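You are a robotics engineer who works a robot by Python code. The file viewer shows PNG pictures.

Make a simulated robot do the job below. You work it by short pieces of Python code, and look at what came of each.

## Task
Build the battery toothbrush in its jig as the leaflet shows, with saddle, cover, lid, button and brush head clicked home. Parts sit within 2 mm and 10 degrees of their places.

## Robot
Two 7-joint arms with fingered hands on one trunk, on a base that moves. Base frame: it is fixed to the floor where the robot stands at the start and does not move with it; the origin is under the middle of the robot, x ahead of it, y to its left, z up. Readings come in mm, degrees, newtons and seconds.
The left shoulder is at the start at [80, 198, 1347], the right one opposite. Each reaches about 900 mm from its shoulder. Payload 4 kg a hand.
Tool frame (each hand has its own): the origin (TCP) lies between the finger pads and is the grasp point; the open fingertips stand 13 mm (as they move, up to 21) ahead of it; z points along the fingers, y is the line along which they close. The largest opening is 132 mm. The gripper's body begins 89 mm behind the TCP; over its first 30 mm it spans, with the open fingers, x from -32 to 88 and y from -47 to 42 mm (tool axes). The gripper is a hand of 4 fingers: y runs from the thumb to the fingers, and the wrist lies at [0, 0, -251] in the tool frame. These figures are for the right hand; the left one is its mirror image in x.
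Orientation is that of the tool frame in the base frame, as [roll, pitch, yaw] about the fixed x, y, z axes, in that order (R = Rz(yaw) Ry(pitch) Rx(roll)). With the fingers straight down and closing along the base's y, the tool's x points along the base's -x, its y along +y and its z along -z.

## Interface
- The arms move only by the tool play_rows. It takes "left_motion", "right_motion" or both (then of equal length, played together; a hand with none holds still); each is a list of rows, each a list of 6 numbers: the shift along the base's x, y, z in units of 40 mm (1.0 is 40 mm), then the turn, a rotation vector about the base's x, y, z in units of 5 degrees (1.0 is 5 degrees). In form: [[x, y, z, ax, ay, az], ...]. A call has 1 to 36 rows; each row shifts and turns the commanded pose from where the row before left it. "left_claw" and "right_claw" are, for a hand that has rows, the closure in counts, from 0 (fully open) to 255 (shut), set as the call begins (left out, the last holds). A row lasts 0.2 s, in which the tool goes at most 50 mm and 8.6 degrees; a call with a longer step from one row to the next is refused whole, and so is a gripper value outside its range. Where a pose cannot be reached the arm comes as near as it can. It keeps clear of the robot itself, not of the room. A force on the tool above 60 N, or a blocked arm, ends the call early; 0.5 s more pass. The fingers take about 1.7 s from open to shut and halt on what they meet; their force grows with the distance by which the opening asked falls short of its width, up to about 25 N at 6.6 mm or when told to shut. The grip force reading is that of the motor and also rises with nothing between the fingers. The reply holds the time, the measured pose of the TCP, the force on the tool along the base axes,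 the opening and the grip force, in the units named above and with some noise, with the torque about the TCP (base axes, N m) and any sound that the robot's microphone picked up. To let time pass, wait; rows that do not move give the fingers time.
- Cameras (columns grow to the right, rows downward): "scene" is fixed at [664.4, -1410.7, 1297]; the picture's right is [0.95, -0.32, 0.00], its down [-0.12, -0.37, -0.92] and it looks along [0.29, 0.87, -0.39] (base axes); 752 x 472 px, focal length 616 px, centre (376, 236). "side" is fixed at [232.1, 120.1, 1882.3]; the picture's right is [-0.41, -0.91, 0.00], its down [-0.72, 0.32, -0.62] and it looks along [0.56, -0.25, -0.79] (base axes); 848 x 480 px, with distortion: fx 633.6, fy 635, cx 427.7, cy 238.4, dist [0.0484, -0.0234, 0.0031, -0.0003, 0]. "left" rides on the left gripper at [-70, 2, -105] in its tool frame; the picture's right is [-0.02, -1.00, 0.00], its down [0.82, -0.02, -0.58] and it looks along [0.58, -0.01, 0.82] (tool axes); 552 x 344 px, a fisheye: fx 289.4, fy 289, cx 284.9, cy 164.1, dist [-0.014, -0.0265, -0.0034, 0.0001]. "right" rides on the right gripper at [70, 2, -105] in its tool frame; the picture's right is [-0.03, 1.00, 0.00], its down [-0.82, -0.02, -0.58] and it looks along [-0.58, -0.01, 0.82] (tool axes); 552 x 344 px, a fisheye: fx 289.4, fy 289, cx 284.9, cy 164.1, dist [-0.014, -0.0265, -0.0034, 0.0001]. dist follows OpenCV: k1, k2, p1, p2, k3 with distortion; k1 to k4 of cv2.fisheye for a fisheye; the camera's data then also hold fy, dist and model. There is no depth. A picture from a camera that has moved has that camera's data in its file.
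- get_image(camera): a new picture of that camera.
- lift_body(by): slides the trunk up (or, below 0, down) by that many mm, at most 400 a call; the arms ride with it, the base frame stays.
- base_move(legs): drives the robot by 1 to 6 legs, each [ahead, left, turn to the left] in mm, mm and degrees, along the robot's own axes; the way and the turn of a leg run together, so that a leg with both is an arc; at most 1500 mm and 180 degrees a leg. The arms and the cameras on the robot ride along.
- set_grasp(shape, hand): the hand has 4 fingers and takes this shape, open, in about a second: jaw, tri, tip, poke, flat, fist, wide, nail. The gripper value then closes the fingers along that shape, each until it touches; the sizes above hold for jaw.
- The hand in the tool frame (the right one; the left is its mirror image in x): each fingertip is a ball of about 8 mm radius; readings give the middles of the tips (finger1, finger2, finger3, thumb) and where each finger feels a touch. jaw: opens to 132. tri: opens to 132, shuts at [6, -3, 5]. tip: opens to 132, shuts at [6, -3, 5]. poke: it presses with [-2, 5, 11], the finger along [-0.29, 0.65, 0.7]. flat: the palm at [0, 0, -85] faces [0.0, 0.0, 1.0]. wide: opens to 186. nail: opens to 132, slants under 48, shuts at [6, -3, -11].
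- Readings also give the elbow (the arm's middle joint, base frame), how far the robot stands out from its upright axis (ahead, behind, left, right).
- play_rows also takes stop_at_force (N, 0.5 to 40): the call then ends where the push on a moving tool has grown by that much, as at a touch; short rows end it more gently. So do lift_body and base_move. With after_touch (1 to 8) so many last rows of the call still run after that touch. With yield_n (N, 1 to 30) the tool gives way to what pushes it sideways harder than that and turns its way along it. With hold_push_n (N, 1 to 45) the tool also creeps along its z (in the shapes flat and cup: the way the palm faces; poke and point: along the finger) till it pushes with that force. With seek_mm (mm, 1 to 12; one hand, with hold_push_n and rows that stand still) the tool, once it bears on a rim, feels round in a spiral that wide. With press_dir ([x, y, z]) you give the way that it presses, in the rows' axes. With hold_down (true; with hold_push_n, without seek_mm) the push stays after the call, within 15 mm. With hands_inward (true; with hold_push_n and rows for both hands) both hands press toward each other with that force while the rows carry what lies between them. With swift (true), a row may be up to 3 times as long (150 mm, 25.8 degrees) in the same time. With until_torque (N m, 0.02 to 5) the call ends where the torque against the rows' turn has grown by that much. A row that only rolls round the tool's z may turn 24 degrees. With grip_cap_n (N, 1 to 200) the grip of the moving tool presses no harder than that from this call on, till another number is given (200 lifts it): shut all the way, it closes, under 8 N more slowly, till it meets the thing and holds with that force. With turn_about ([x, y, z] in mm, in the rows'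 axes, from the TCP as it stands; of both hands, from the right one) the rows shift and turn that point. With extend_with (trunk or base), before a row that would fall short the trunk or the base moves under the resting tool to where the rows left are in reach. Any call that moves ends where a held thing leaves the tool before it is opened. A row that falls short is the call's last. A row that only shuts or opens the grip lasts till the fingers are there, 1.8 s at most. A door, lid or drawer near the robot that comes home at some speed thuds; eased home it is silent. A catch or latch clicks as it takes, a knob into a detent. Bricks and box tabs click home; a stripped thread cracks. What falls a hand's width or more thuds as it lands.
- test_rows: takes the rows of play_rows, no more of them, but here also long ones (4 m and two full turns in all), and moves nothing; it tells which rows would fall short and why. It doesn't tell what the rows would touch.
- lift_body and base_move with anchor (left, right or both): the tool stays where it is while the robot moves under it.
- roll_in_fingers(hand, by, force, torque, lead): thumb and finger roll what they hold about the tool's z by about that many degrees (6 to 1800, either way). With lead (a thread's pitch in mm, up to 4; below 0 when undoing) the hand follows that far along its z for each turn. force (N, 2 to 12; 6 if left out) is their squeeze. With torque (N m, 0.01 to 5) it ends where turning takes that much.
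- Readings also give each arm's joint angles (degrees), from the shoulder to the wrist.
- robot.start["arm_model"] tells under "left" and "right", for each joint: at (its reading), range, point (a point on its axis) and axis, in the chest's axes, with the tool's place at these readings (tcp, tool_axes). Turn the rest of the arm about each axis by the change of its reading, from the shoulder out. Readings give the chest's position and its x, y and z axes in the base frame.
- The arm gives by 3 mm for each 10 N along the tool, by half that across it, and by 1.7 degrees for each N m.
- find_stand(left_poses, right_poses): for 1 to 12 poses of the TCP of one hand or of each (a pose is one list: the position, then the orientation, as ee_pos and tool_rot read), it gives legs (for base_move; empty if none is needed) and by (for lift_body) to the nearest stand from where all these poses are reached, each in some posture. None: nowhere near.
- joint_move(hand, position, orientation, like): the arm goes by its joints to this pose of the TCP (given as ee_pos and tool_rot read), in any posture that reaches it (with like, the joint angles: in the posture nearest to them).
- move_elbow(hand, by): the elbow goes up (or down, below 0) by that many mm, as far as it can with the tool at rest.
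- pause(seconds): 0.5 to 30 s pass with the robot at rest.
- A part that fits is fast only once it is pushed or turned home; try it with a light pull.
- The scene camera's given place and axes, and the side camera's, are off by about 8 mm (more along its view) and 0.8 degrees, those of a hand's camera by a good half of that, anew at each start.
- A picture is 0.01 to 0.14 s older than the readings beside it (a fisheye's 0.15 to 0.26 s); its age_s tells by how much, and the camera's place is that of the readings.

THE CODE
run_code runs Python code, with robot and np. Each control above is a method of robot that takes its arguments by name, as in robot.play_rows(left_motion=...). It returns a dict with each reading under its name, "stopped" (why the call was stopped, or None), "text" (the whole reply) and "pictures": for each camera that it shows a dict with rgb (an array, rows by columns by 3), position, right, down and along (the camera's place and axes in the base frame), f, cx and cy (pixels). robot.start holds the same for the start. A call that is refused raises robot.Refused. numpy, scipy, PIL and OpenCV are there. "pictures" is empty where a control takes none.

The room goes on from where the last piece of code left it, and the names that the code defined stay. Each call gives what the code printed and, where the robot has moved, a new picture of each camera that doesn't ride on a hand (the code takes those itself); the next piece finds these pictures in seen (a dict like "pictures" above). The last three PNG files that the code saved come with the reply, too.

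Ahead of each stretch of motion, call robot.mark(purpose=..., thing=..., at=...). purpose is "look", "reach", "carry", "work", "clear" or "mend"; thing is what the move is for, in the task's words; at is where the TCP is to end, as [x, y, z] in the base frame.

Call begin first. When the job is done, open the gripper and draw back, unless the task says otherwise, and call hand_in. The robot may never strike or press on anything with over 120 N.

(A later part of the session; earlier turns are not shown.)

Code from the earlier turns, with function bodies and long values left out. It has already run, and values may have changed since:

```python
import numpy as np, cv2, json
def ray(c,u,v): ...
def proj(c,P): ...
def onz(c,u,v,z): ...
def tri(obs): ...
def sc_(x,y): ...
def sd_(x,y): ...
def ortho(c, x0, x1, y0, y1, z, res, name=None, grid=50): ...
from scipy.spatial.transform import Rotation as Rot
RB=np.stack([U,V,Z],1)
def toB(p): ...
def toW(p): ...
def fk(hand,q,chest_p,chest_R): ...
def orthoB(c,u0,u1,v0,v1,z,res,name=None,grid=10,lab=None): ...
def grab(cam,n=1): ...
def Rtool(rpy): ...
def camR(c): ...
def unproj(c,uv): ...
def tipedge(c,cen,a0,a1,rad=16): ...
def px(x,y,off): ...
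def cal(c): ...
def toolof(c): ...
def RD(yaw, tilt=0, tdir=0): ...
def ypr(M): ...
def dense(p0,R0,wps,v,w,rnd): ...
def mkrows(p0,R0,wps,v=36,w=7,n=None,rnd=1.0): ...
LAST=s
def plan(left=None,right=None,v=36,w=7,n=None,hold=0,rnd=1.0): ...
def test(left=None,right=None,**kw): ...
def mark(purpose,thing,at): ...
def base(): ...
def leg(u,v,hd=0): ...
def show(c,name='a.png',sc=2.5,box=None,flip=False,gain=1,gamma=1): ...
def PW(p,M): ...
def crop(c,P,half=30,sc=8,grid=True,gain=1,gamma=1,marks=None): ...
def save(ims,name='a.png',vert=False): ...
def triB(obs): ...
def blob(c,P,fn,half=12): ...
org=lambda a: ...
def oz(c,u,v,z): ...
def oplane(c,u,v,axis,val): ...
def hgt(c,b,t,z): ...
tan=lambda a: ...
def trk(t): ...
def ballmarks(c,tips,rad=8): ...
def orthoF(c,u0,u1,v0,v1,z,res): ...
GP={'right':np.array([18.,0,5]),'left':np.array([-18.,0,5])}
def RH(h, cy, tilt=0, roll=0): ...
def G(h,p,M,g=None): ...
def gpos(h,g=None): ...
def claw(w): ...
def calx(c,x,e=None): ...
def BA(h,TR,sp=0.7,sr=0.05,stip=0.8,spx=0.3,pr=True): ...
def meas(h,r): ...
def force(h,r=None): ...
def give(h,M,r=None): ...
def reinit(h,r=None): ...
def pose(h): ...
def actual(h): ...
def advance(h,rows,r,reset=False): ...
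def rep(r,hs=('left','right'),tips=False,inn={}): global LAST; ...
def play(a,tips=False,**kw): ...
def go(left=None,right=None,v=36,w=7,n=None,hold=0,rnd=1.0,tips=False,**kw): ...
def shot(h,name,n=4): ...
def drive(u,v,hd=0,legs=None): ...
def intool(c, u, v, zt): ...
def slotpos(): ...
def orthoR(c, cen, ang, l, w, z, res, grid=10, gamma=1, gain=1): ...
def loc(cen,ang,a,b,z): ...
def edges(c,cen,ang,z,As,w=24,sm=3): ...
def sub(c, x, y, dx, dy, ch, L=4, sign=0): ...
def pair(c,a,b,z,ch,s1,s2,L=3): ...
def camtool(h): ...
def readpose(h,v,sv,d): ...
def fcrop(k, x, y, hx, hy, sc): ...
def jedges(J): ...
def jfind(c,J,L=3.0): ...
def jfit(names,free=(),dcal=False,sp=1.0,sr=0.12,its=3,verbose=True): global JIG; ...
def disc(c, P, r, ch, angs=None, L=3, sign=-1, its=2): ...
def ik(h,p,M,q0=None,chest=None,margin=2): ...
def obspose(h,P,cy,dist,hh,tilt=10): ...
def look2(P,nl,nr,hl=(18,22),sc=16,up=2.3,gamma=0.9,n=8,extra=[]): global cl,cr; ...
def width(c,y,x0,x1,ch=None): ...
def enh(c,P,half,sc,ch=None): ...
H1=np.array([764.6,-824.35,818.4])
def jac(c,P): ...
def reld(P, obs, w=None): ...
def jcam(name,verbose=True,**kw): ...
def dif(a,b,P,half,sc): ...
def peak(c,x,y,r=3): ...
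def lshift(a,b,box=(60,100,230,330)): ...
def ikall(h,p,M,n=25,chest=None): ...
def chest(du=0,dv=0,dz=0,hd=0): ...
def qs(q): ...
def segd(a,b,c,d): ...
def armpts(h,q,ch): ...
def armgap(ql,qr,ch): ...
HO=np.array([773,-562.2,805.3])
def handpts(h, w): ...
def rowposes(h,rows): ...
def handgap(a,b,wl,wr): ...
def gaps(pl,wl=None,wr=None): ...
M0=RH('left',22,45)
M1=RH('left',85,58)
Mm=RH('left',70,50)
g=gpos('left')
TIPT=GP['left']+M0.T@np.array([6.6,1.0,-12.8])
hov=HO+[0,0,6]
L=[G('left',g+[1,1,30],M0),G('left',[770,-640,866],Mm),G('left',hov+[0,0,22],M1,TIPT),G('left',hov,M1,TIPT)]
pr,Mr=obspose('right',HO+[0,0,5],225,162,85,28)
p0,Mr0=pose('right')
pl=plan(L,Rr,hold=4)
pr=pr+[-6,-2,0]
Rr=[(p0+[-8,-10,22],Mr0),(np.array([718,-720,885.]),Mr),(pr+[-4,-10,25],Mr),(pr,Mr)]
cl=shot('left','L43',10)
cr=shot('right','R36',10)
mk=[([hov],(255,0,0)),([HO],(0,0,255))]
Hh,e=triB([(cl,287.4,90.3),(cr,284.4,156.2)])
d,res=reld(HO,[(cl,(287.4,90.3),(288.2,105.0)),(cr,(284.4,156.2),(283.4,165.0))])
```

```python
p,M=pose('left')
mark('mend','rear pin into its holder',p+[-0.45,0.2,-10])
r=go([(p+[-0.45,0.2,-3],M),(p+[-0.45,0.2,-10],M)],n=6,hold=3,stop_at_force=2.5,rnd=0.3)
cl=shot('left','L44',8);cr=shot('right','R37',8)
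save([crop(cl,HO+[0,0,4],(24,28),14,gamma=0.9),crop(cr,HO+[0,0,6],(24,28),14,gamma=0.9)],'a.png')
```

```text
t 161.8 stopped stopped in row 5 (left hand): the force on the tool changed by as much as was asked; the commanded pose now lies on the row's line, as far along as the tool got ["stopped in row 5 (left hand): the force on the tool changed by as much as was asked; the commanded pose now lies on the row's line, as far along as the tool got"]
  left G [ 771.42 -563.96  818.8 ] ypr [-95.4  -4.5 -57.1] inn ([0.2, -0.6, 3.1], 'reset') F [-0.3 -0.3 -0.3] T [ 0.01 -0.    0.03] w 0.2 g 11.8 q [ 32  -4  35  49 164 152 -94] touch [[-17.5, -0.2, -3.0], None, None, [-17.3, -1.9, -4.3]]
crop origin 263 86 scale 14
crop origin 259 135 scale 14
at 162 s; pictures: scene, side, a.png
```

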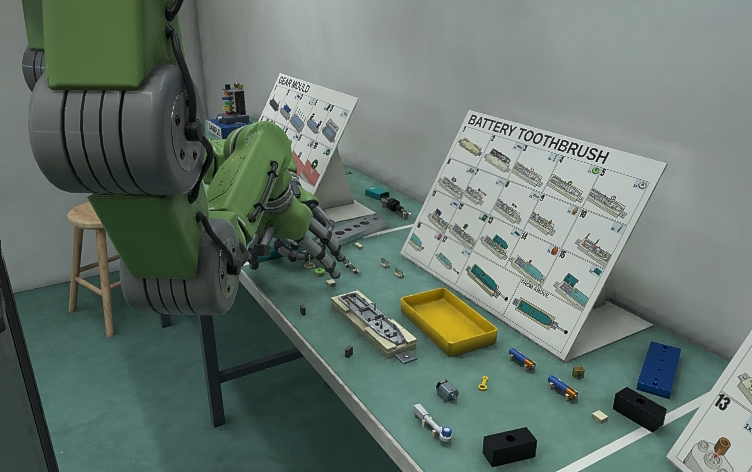

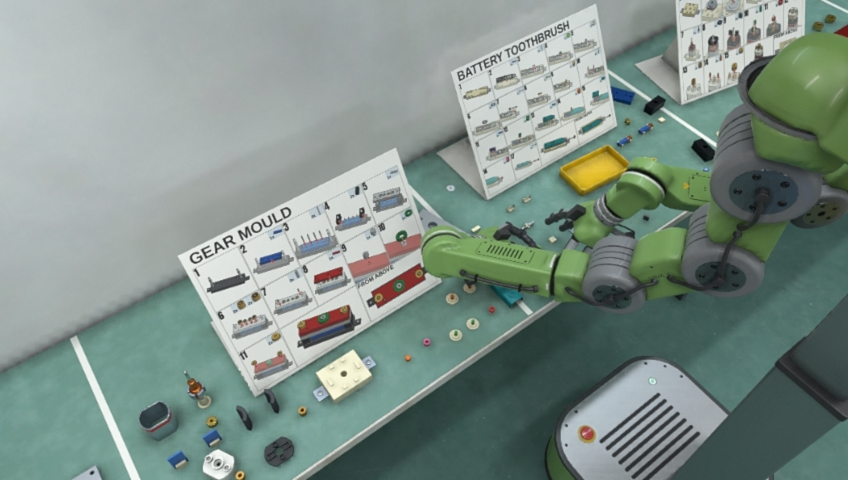

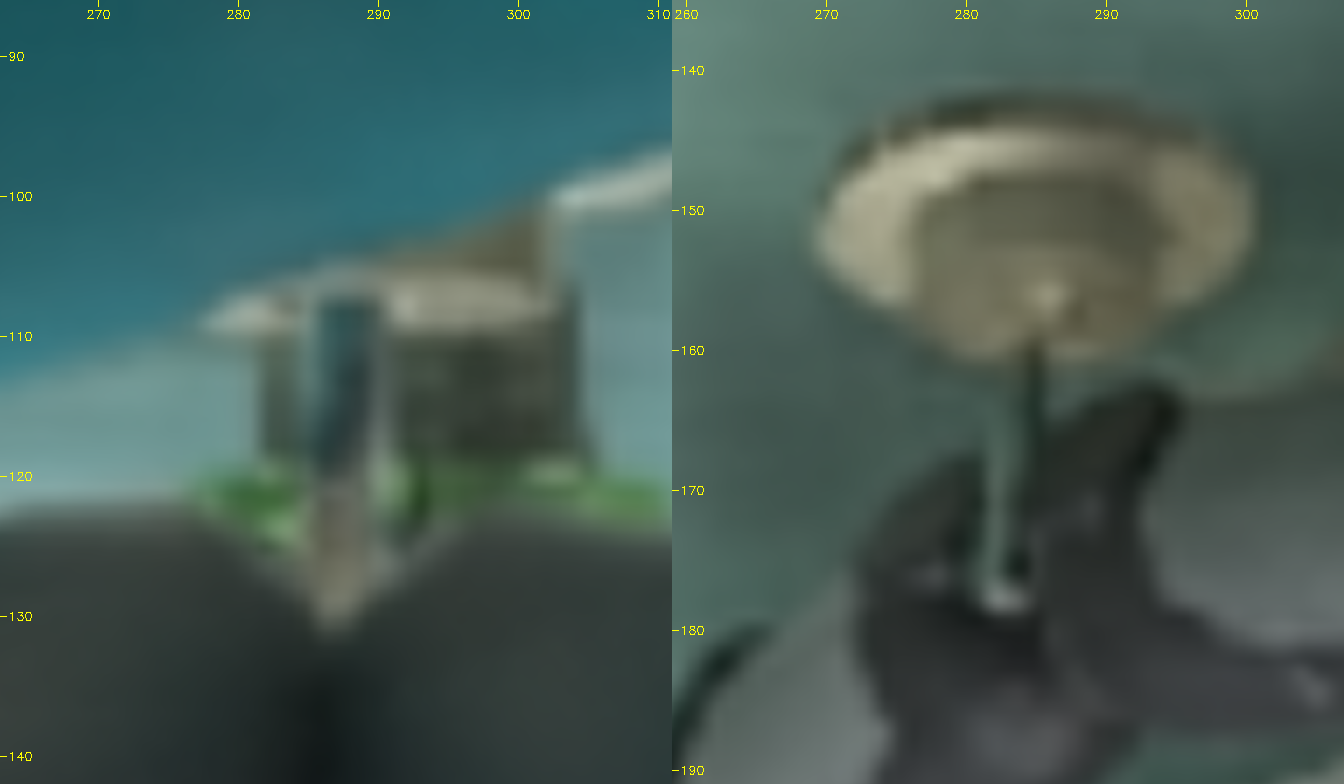

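```python
save([crop(cr,(350,200),(100,70),5,gamma=0.7)],'a.png')
sc=grab('scene',6);sd=grab('side',6)
save([crop(sc,np.array([760,-500,820.]),(50,35),8,gamma=0.8)],'b.png')
show(cl,'c.png',2)
print(LAST['text'][:900])
```

```text
crop origin 250 130 scale 5
crop origin 237 209 scale 8
time: 161.8
left_ee_pos: [872.8, -401.7, 830.4]
left_tool_rot: [-180.0, -57.6, -83.4]
left_ft_force: [-0.2, -0.3, -0.3]
left_ft_torque: [0.01, 0.0, 0.03]
left_width: 0.2
left_grip_force: 11.8
left_shape: nail
left_fingertips: [[-18.1, 4.6, -10.4], [18.0, 5.7, -11.3], [18.1, -5.9, -10.6], [-18.7, -7.2, -10.9]]
left_touch: [[-17.5, -0.2, -3.0], -, -, [-17.3, -1.9, -4.3]]
left_joint angles: [31.7, -4.2, 34.9, 49.4, 164.0, 152.0, -94.3]
left_elbow: [635.1, -396.3, 1051.4]
right_ee_pos: [838.1, -443.2, 843.2]
right_tool_rot: [-179.9, 27.8, -122.9]
right_ft_force: [-0.1, -0.5, -0.5]
right_ft_torque: [-0.02, 0.0, 0.01]
right_width: 132.0
right_grip_force: 0.1
right_shape: nail
right_fingertips: [[18.7, 74.6, 4.8], [-18.2, 73.8, 5.2], [-17.6, -73.6, 5.1], [18.0, -74.0, 4.8]]
right_joint angles: [-55.3, -15.1, 29.4, 88.9, 148.2, 90.3, 73.7]
right_elbow: [657.6, -826.7, 1030.3]
left joints allow a
at 162 s; pictures: a.png, b.png, c.png
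```

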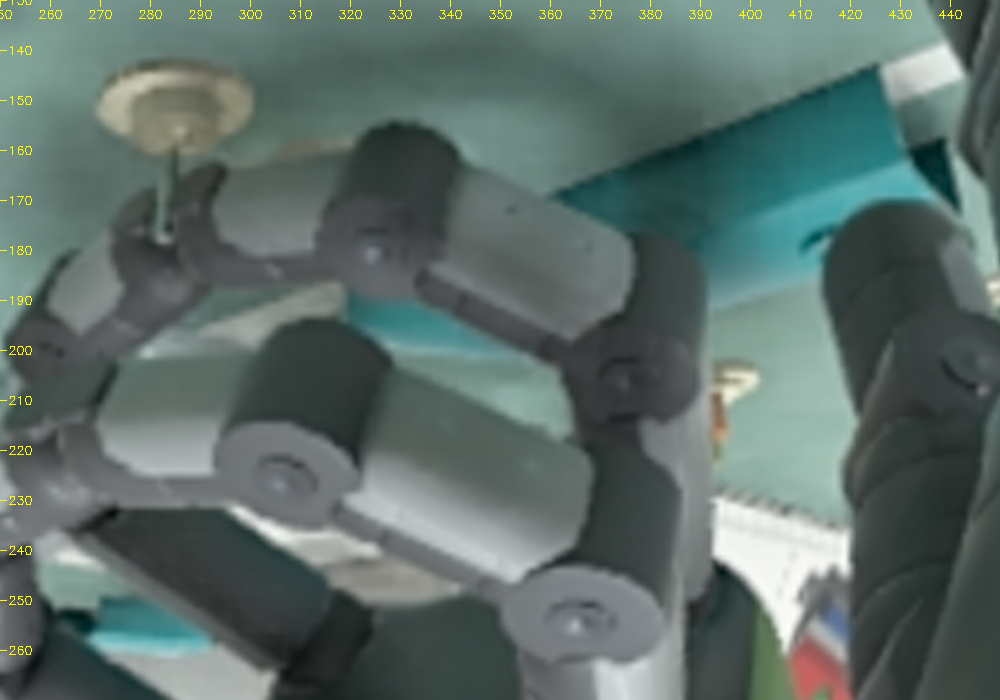

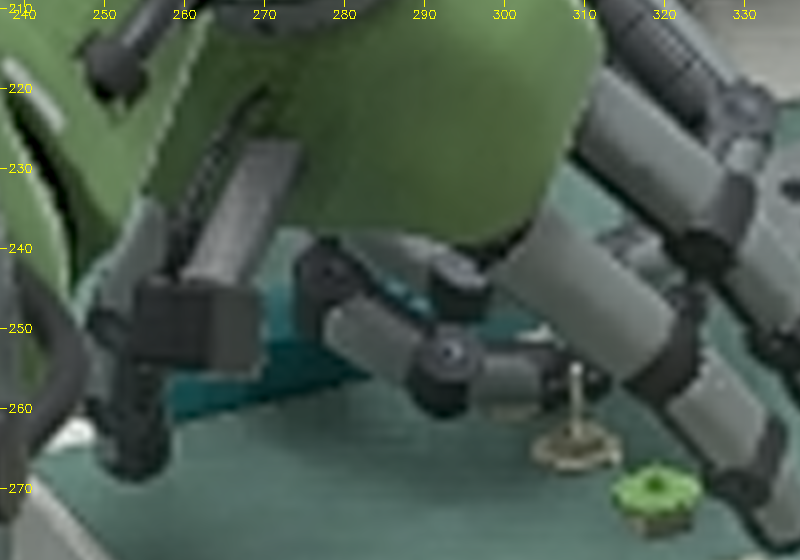

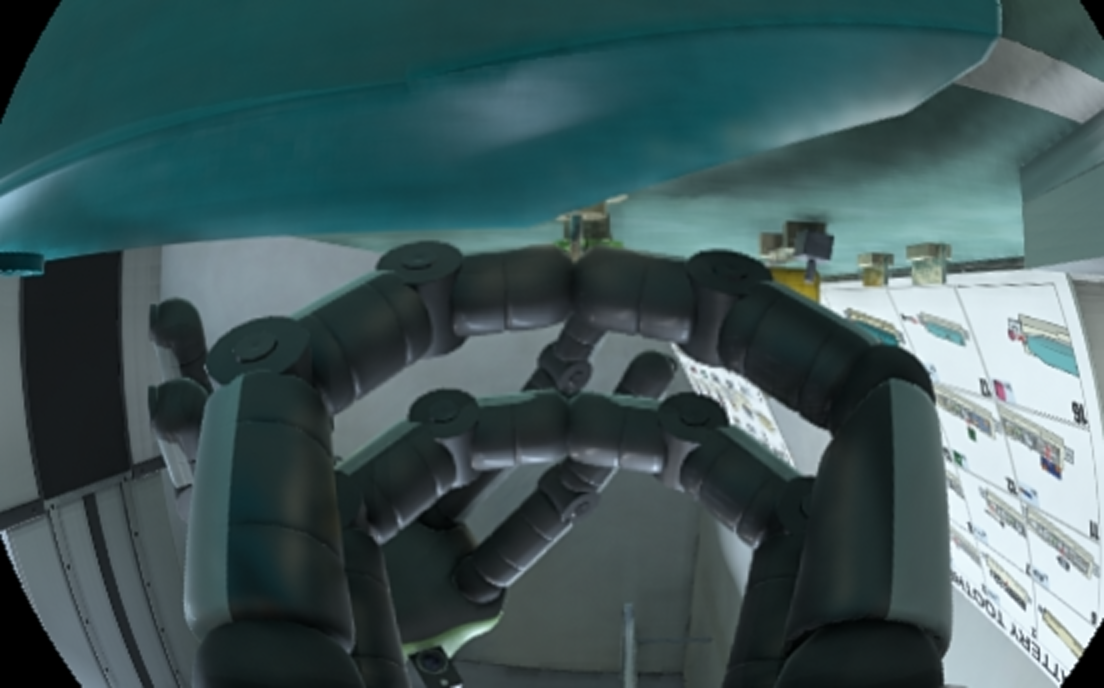

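```python
g=gpos('left');M2=RH('left',84,55)
r=go([G('left',g+[0.1,1.5,-0.8],M2),G('left',g+[0.1,1.7,-4.5],M2)],n=6,hold=3,stop_at_force=4,rnd=0.3)
cl=shot('left','L45',8);cr=shot('right','R38',8)
save([crop(cl,HO+[0,0,4],(24,28),14,gamma=0.9),crop(cr,HO+[0,0,6],(24,28),14,gamma=0.9)],'a.png')
```

```text
t 163.8 stopped None []
  left G [ 771.13 -562.85  814.14] ypr [-95.7  -4.7 -54.6] inn [-0.6, -1.1, -0.3] F [-0.3 -0.7 -0. ] T [-0.01  0.01  0.03] w 0.2 g 11.7 q [ 31  -5  35  51 164 150 -92] touch [[-17.5, 0.0, -3.8], None, None, [-17.2, -1.7, -3.1]]
crop origin 264 98 scale 14
crop origin 259 135 scale 14
at 164 s; pictures: scene, side, a.png
```

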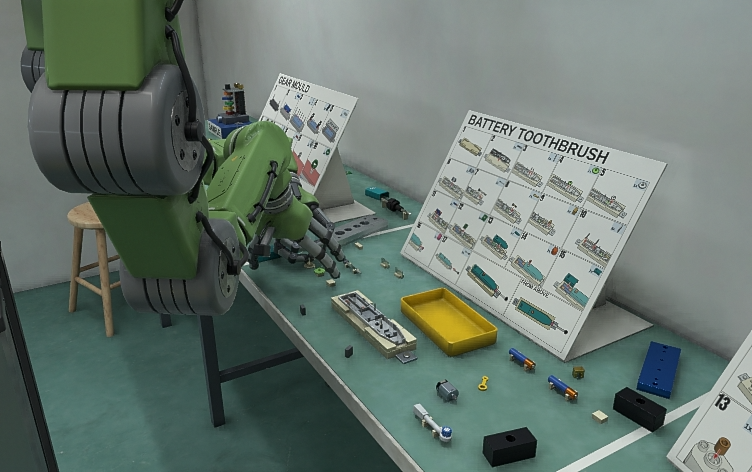

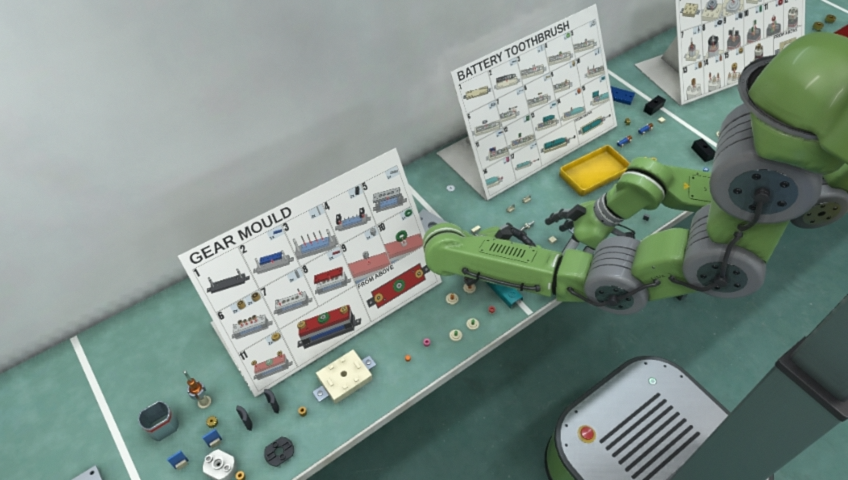

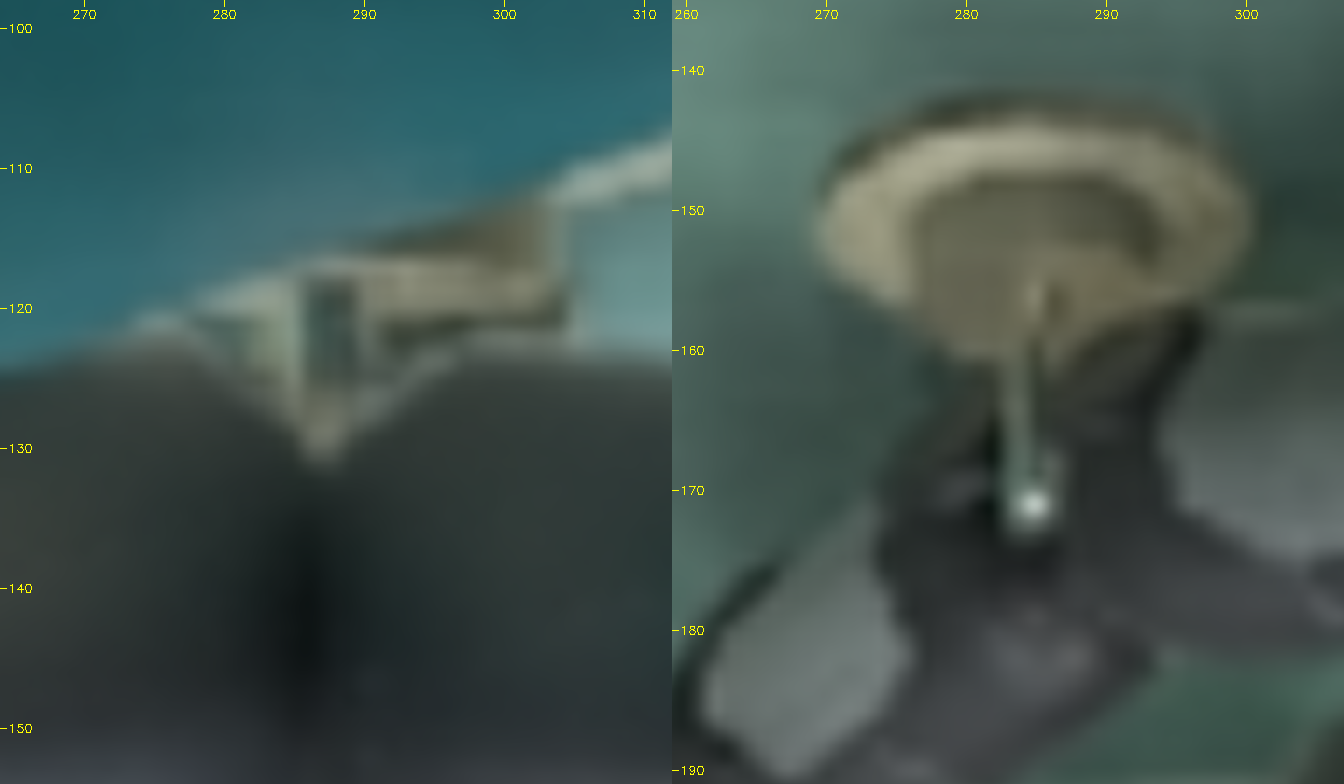

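```python
CP=np.array([-17.5,0,-3.3])
c0=gpos('left',CP);print(c0)
GP['left']=CP
M3=RH('left',82,22);tg=np.array([c0[0],c0[1],814.0])
pl=plan([G('left',tg,M3)],hold=3);pl['left_motion']=[[0.]*6]*3+pl['left_motion']
print(gaps(pl,10),robot.test_rows(**pl)['text'][:60], claw(10))
# path of the grip point
print([ (p+M@CP).round(1).tolist() for p,M in rowposes('left',pl['left_motion'])])
```

```text
[ 771.24 -561.75  813.08]
[14, 14, 14, 14, 14, 15, 14, 12, 12, 11, 11, 11, 11] every row is in reach
left fingertips at the last pose, as n 236
[[771.2, -561.7, 813.1], [771.2, -561.7, 813.1], [771.2, -561.7, 813.1], [771.3, -561.6, 813.0], [771.3, -561.3, 813.0], [771.3, -561.1, 813.1], [771.3, -561.1, 813.3], [771.3, -561.3, 813.6], [771.3, -561.6, 813.9], [771.2, -561.7, 814.0], [771.2, -561.7, 814.0], [771.2, -561.7, 814.0], [771.2, -561.7, 814.0]]
at 164 s; pictures: scene, side
```

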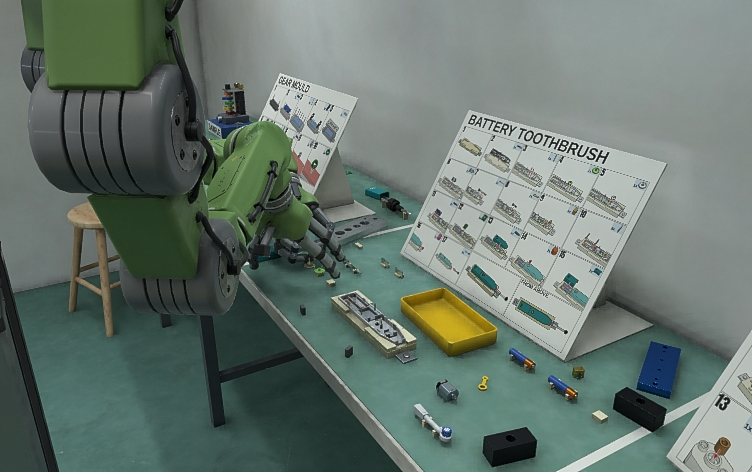

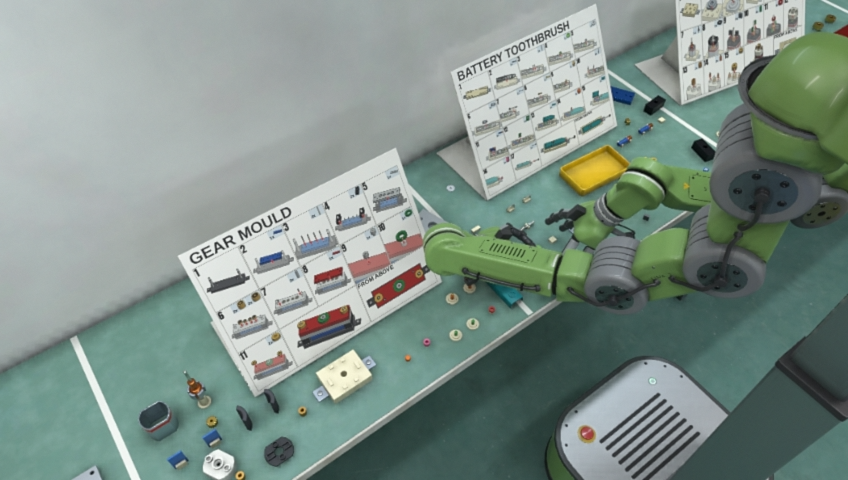

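```python
pl=plan([G('left',tg,M3)],w=4.5,hold=4);pl['left_motion']=[[0.]*6]*3+pl['left_motion']
mark('mend','rear pin, new grip',G('left',tg,M3)[0])
r=play(pl,True,left_claw=claw(12))
cl=shot('left','L46',8);cr=shot('right','R39',8)
mk=[([gpos('left')],(255,0,0))]
save([crop(cl,HO+[0,0,7],(28,28),12,gamma=0.9,marks=mk),crop(cr,HO+[0,0,8],(28,28),12,gamma=0.9,marks=mk)],'a.png')
```

```text
t 168.2 stopped None []
  left G [ 771.42 -561.71  813.87] ypr [-97.9  -3.  -22. ] inn [0.5, 0.1, -0.2] F [-0.2  0.1 -0.1] T [0.02 0.03 0.  ] w 10.9 g 0.0 q [ 15 -20  42  76 152 134 -69] touch None
   tips [[-17.6, 15.2, -10.4], [18.4, 14.3, -10.5], [17.9, -13.9, -11.0], [-19.1, -14.3, -11.7]]
crop origin 260 105 scale 12
crop origin 255 138 scale 12
at 168 s; pictures: scene, side, a.png
```

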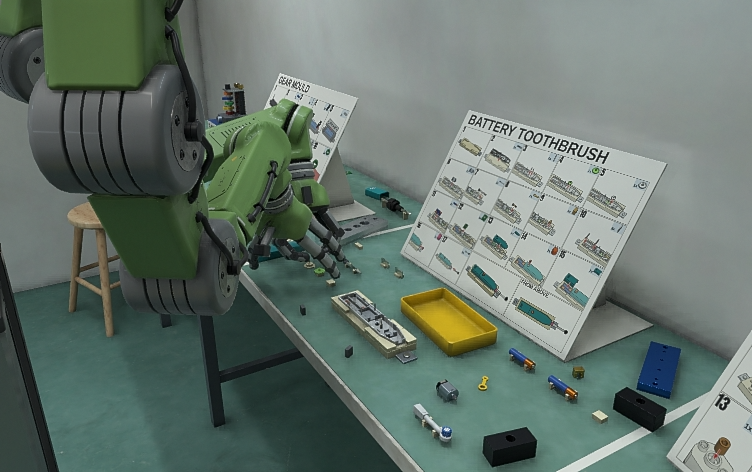

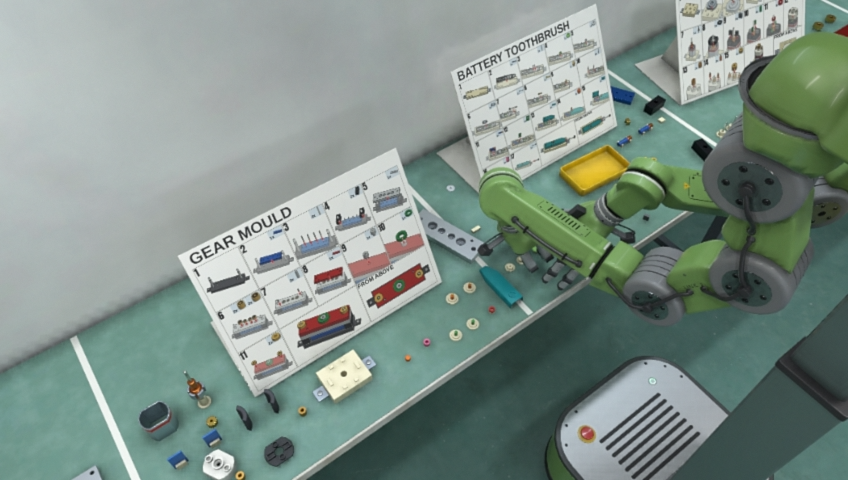

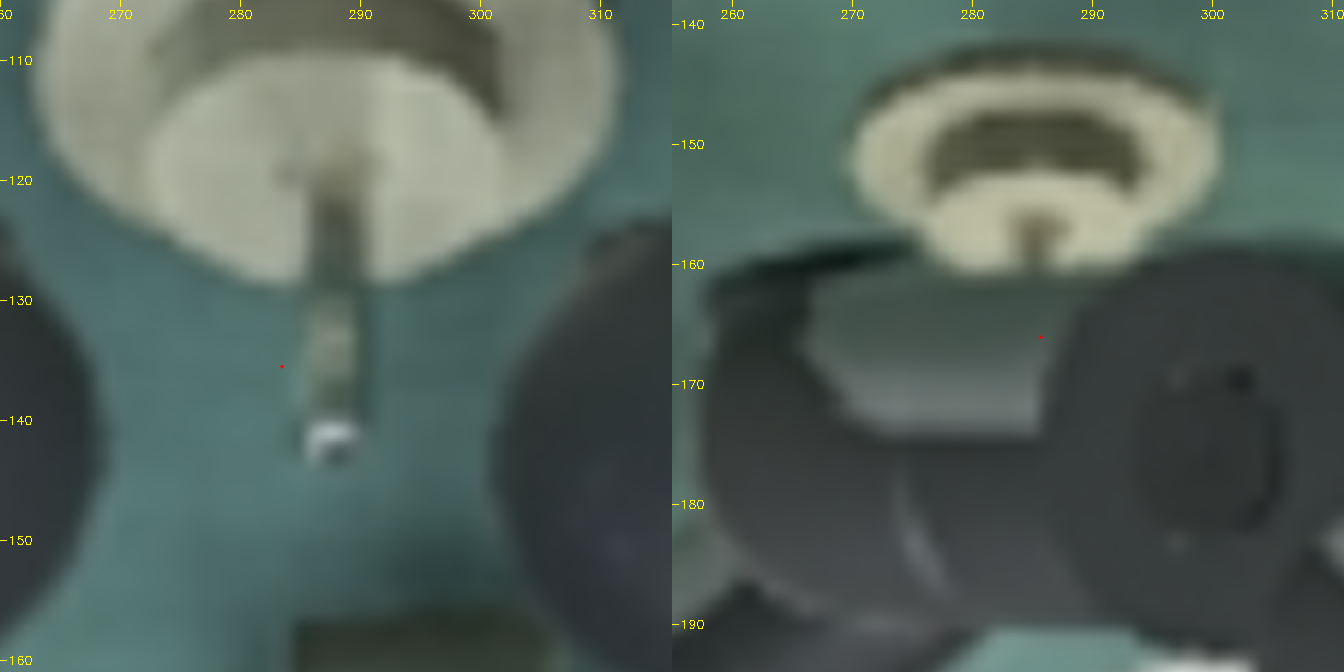

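```python
p,M=actual('left')
for z in (805.3,805.8,806.3):
    h=oz(cl,287.3,118.8,z)
    T=min([oz(cl,287.7,142,zz) for zz in np.arange(812,822,0.05)],key=lambda P:abs(P[1]-h[1]))
    print(z,h.round(2),T.round(2),(M.T@(T-p)).round(2))
print(proj(cl,toW(np.array([p+M@np.array(x) for x in ([-23,10,-3],[-23,-10,-3],[-18,14.7,-11],[-18,-14.3,-11.3])]))))
```

```text
805.3 [ 772.94 -561.58  805.3 ] [ 773.13 -561.57  817.35] [-16.54  -1.68  -6.67]
805.8 [ 773.01 -561.02  805.8 ] [ 773.2  -561.03  817.75] [-16.89  -1.67  -7.24]
806.3 [ 773.08 -560.45  806.3 ] [ 773.27 -560.43  818.2 ] [-17.27  -1.65  -7.88]
[[257.91 122.6 ]
 [309.38 123.34]
 [244.18 144.15]
 [321.56 145.65]]
at 168 s; pictures: none, as the robot has not moved
```

```python
CP2=np.array([-15.3,-1.4,-3.3]);GP['left']=CP2
p,M=pose('left')
r=go([(p+[0.3,2.6,0.8],M3)],n=2,hold=3)
cl=shot('left','L47',8)
mk=[([gpos('left')],(255,0,0))]
save([crop(cl,HO+[0,0,7],(28,28),12,gamma=0.9,marks=mk)],'a.png')
```

```text
t 169.3 stopped None []
  left G [ 772.85 -561.08  815.43] ypr [-98.   -3.  -21.8] inn [0.0, 0.8, -0.4] F [ 0.1 -0.1  0.2] T [-0.02 -0.01  0.04] w 10.9 g 0.0 q [ 15 -20  42  76 151 134 -69] touch None
crop origin 260 108 scale 12
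at 169 s; pictures: scene, side, a.png
```

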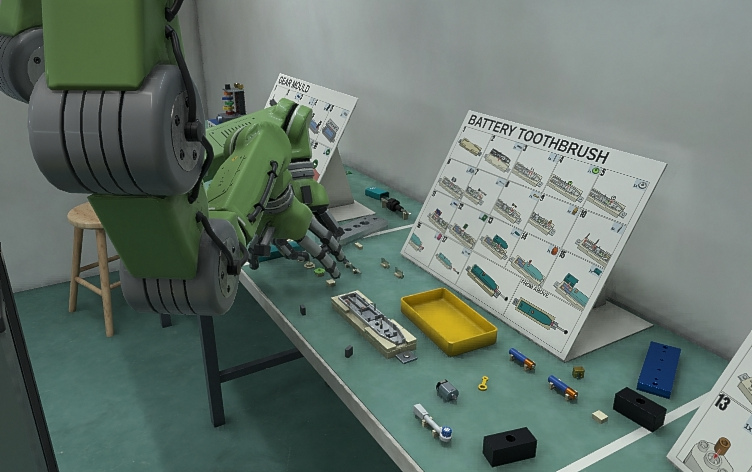

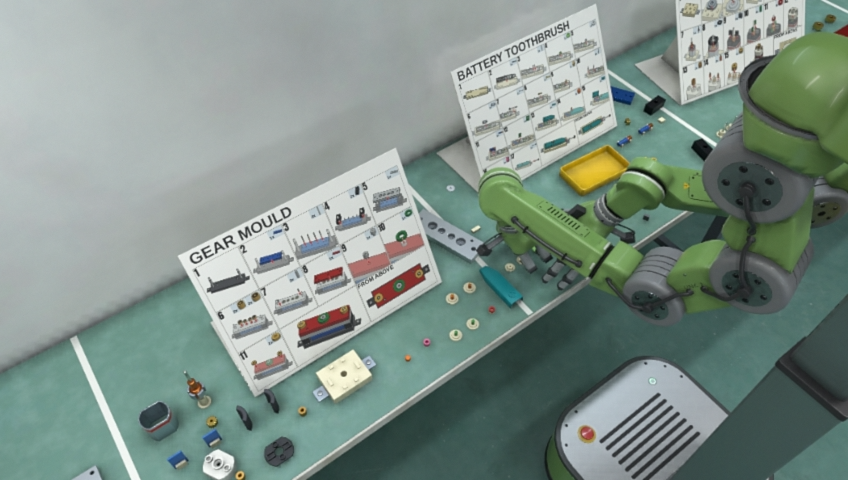

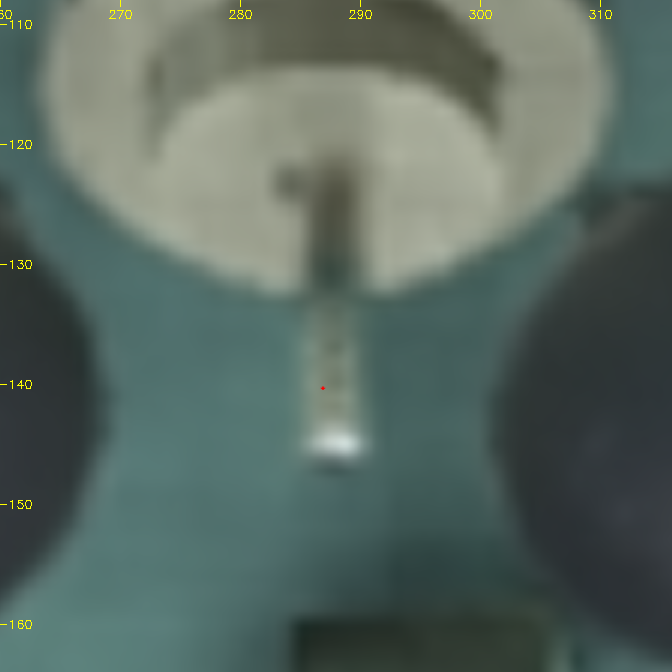

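```python
mark('mend','rear pin, new grip',pose('left')[0])
r=play({'left_motion':[[0.]*6]*5},True,left_claw=255,grip_cap_n=12)
cl=shot('left','L48',8)
save([crop(cl,HO+[0,0,7],(28,28),12,gamma=0.9)],'a.png')
```

```text
t 170.9 stopped None []
  left G [ 772.85 -561.08  815.43] ypr [-98.   -3.  -21.8] inn [0.2, 0.4, -0.3] F [ 0. -0.  0.] T [ 0.05 -0.01  0.  ] w 0.2 g 12.0 q [ 15 -20  42  76 151 134 -69] touch [[-14.1, 1.2, -4.0], None, None, [-15.6, -1.7, -4.0]]
   tips [[-18.8, 6.1, -10.0], [19.0, 5.5, -11.2], [18.2, -5.4, -11.0], [-18.2, -7.4, -11.6]]
crop origin 260 108 scale 12
at 171 s; pictures: scene, side, a.png
```

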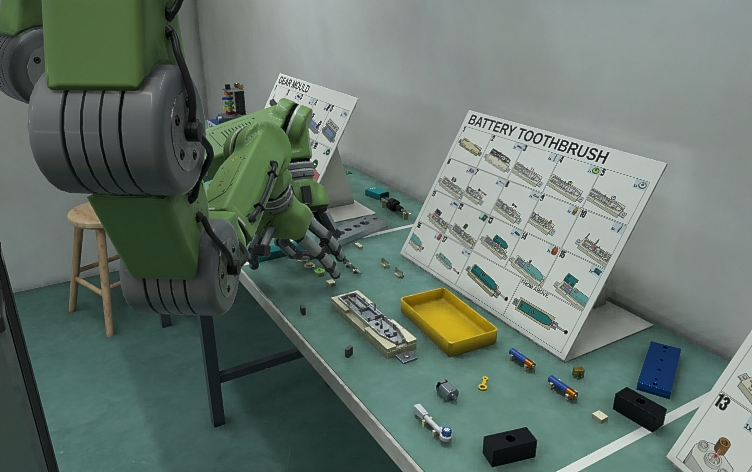

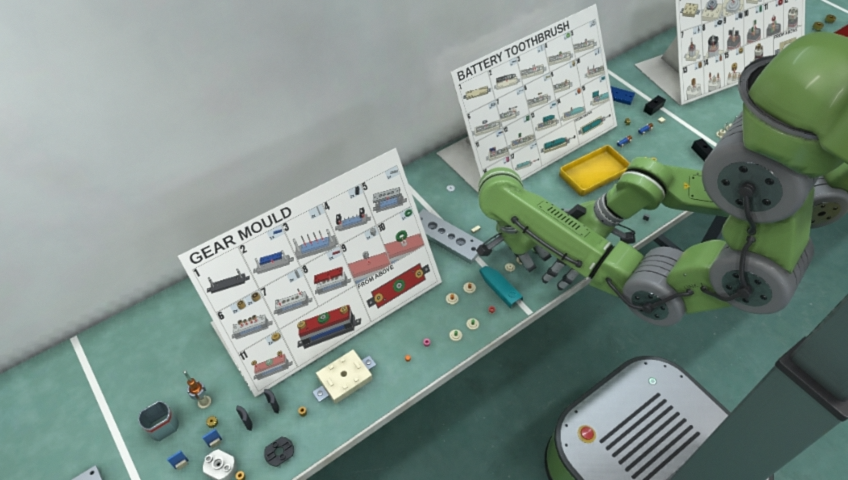

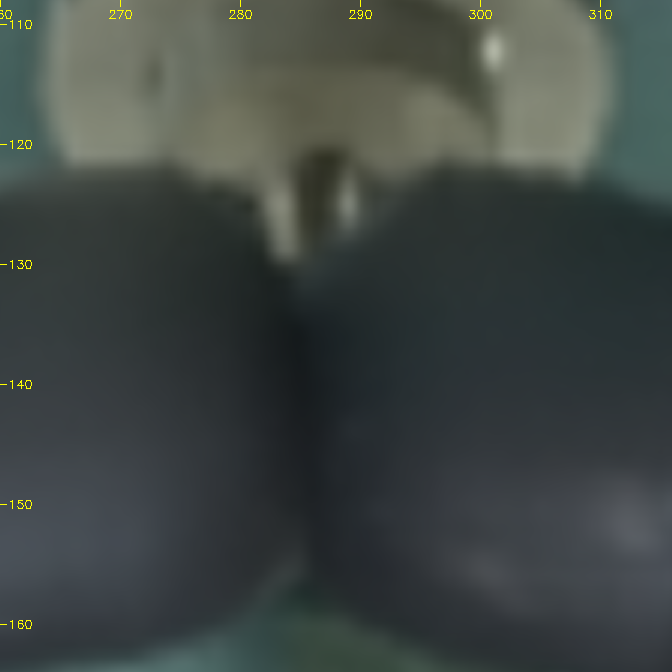

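```python
p,M=pose('left')
mark('carry','rear pin',p+[0,0,13])
r=go([(p+[0.5,0,13],M3)],n=4,hold=3)
cl=shot('left','L49',10);cr=shot('right','R40',10)
c=gpos('left');mk=[([c,c-[0,0,7],c-[0,0,14.5]],(255,0,0))]
save([crop(cl,c-[0,0,13],(24,28),14,gamma=0.9,marks=mk),crop(cr,c-[0,0,13],(24,28),14,gamma=0.9,marks=mk)],'a.png')
```

```text
t 172.4 stopped None []
  left G [ 773.54 -561.06  828.13] ypr [-98.   -3.  -21.8] inn [0.8, 0.1, -1.2] F [0.2 0.  0.1] T [0. 0. 0.] w 0.2 g 11.8 q [ 15 -21  44  77 149 137 -70] touch [[-15.3, 0.9, -3.6], None, None, [-14.1, -1.8, -3.0]]
crop origin 263 88 scale 14
crop origin 260 141 scale 14
at 172 s; pictures: scene, side, a.png
```

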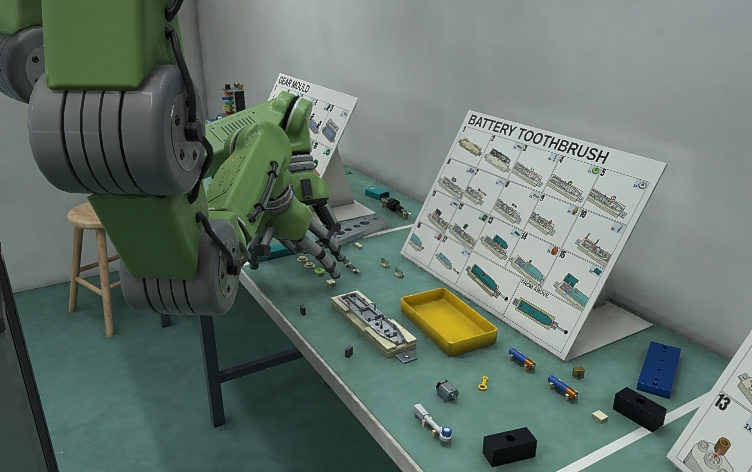

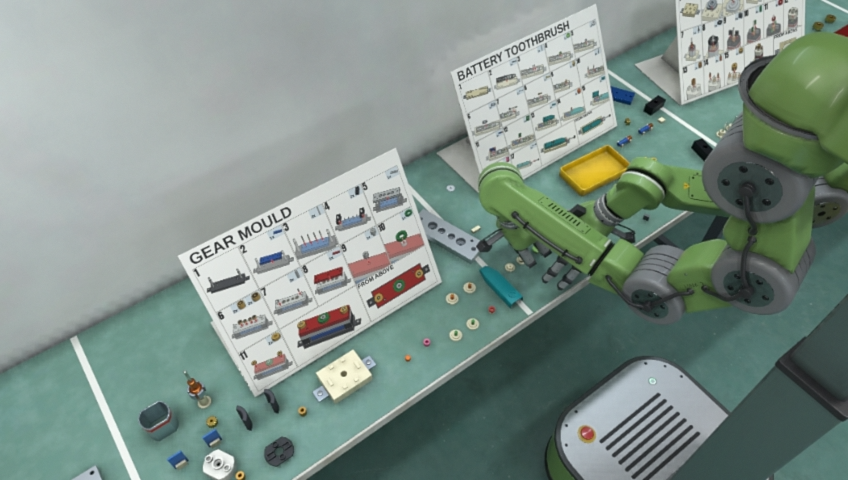

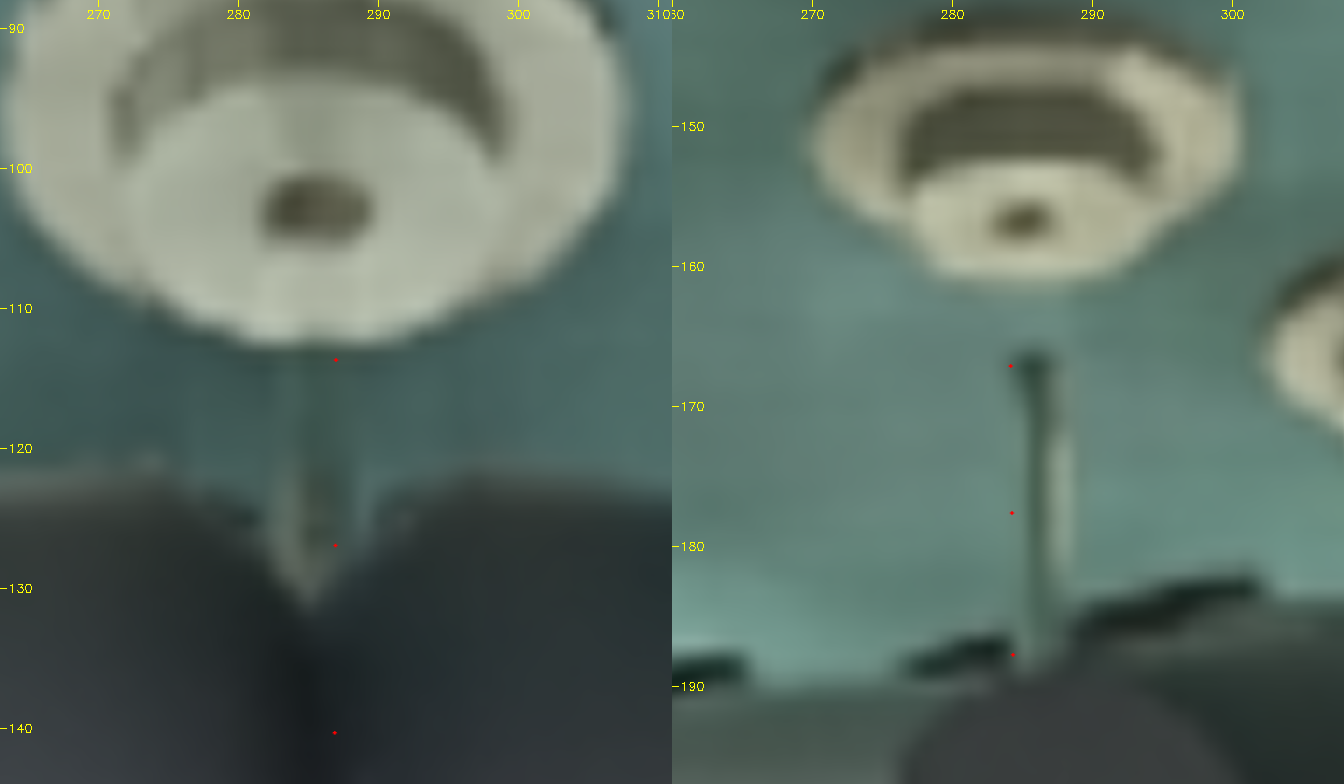

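```python
p,M=actual('left');TIPT=CP2+M.T@np.array([-0.6,0.65,-14.9]);print(TIPT)
H1a=np.array(H1,float)
hov=H1a+[-0.5,-0.7,5.0]
t0=gpos('left',TIPT)
L=[G('left',t0+[0,-15,28],M3,TIPT),G('left',hov+[0,12,27],M3,TIPT),G('left',hov+[0,0,18],M3,TIPT),G('left',hov,M3,TIPT)]
pr,Mr=obspose('right',H1a+[0,0,4],225,168,88,28);p0,Mr0=pose('right')
Rr=[(p0+[-4,-25,36],Mr0),(pr+[-4,0,26],Mr),(pr+[-2,-2,12],Mr),(pr,Mr)]
pl=plan(L,Rr,v=30,hold=4);print(len(pl['left_motion']),gaps(pl));print(robot.test_rows(**pl)['text'][:300])
ql,e=ik('left',*L[-1]);qr,e2=ik('right',pr,Mr);print(qs(ql),e,qs(qr),e2,armgap(ql,qr,chest()))
print([ (p+M@np.array([18,-74,13])).round().tolist() for p,M in rowposes('right',pl['right_motion'])])
```

```text
[-21.4   -0.72  10.31]
17 [16, 17, 17, 17, 17, 17, 16, 16, 16, 16, 15, 12, 11, 11, 11, 11, 11]
right hand would fall short: row 12, 13 (row 12: joint 5 at its end (1 is at the shoulder); short by 10.0 mm and 0.0 degrees; another posture of the arm reaches the last pose; with extend_with the robot looks for a place from which the rows are in reach)
left fingertips at the last pose, as now bent
 -28  -13   35   80  162  116  -15 0.0003169225145925162   -7  -19  -12  139  162  105   21 9.48477170879569 185.48815071587276
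[[773.0, -671.0, 830.0], [771.0, -684.0, 844.0], [770.0, -706.0, 857.0], [769.0, -733.0, 860.0], [768.0, -761.0, 861.0], [767.0, -789.0, 861.0], [767.0, -817.0, 862.0], [766.0, -846.0, 862.0], [765.0, -874.0, 863.0], [765.0, -902.0, 863.0], [765.0, -926.0, 859.0], [767.0, -931.0, 844.0], [768.0, -932.0, 838.0], [768.0, -932.0, 838.0], [768.0, -932.0, 838.0], [768.0, -932.0, 838.0], [768.0, -932.0, 838.0]]
at 172 s; pictures: scene, side
```

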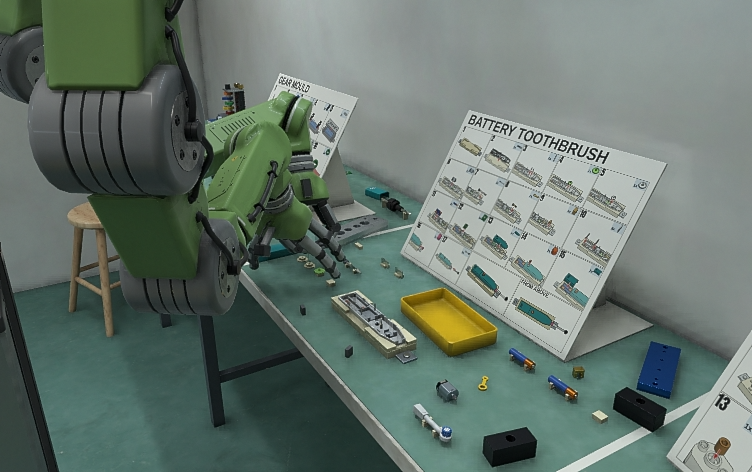

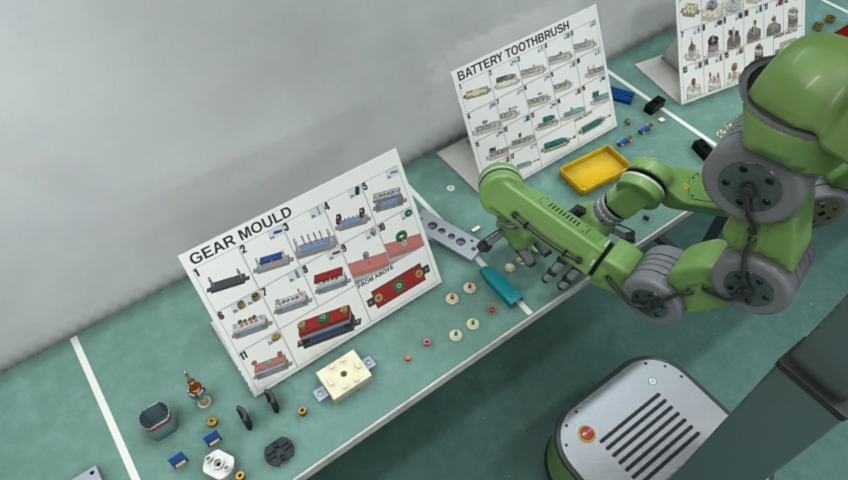

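```python
pr,Mr=obspose('right',H1a+[0,0,4],222,165,93,21)
Rr=[(p0+[-4,-25,36],Mr0),(pr+[-4,0,30],Mr),(pr+[-2,-2,12],Mr),(pr,Mr)]
pl=plan(L,Rr,v=30,hold=4);print(len(pl['left_motion']),gaps(pl));tx=robot.test_rows(**pl)['text'];print(tx[:300])
ql,e=ik('left',*L[-1]);qr,e2=ik('right',pr,Mr);print(qs(ql),e,qs(qr),e2,armgap(ql,qr,chest()))
print([ (pr+Mr@np.array(x)).round().tolist() for x in ([18,74,5],[18,-74,5],[-18,74,5],[-18,-74,5],[70,0,-105])])
if tx.startswith('every') and min(gaps(pl))>8:
    mark('carry','rear pin',L[-1][0]);r=play(pl)
    look2(H1a,'L50','R41',hl=(22,26),sc=14,up=5)
```

```text
17 [16, 17, 18, 18, 18, 18, 18, 18, 19, 19, 18, 16, 16, 16, 16, 16, 16]
every row is in reach
left fingertips at the last pose, as now bent (base frame): [[912.0, -643.0, 845.0], [915.0, -676.0, 858.0], [925.0, -675.0, 859.0], [925.0, -641.0, 845.0]]
right fingertips at the last pose, as now bent (base frame): [[814.0, -674.0, 839.0], [833.0, -647.0, 852.0], [953.0, -73
 -28  -13   35   80  162  116  -15 0.0003169225145925162  -10  -43   34  112  159  102   27 0.0004184219621230814 176.20781382447925
[[656.0, -828.0, 839.0], [755.0, -938.0, 839.0], [681.0, -806.0, 852.0], [780.0, -916.0, 852.0], [640.0, -942.0, 923.0]]
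t 176.7 stopped None []
  left G [ 764.56 -825.55  839.12] ypr [-98.   -3.  -21.8] inn [-0.2, 0.2, 1.2] F [-0.  -0.1  0.1] T [-0.04  0.02  0.02] w 0.2 g 12.5 q [-28 -12  32  83 161 117 -16] touch [[-15.2, 1.0, -3.8], None, None, [-15.0, -2.6, -2.7]]
  right G [ 701.87 -887.36  855.1 ] ypr [-138.1   15.5   14. ] inn [0.5, -0.4, 1.3] F [-0.3 -0.   0. ] T [-0.03  0.04  0.01] w 132.0 g 0.0 q [-10 -43  34 112 159 102  27] touch None
L50 n 24 rms 0.2 dp [0.03 0.31 1.25] dr [0.07 0.08 0.03]
R41 n 56 rms 0.18 dp [ 0.17 -0.51 -0.79] dr [ 0.27 -0.02 -0.02]
crop origin 265 81 scale 14
crop origin 269 160 scale 14
at 177 s; pictures: scene, side, a.png
```

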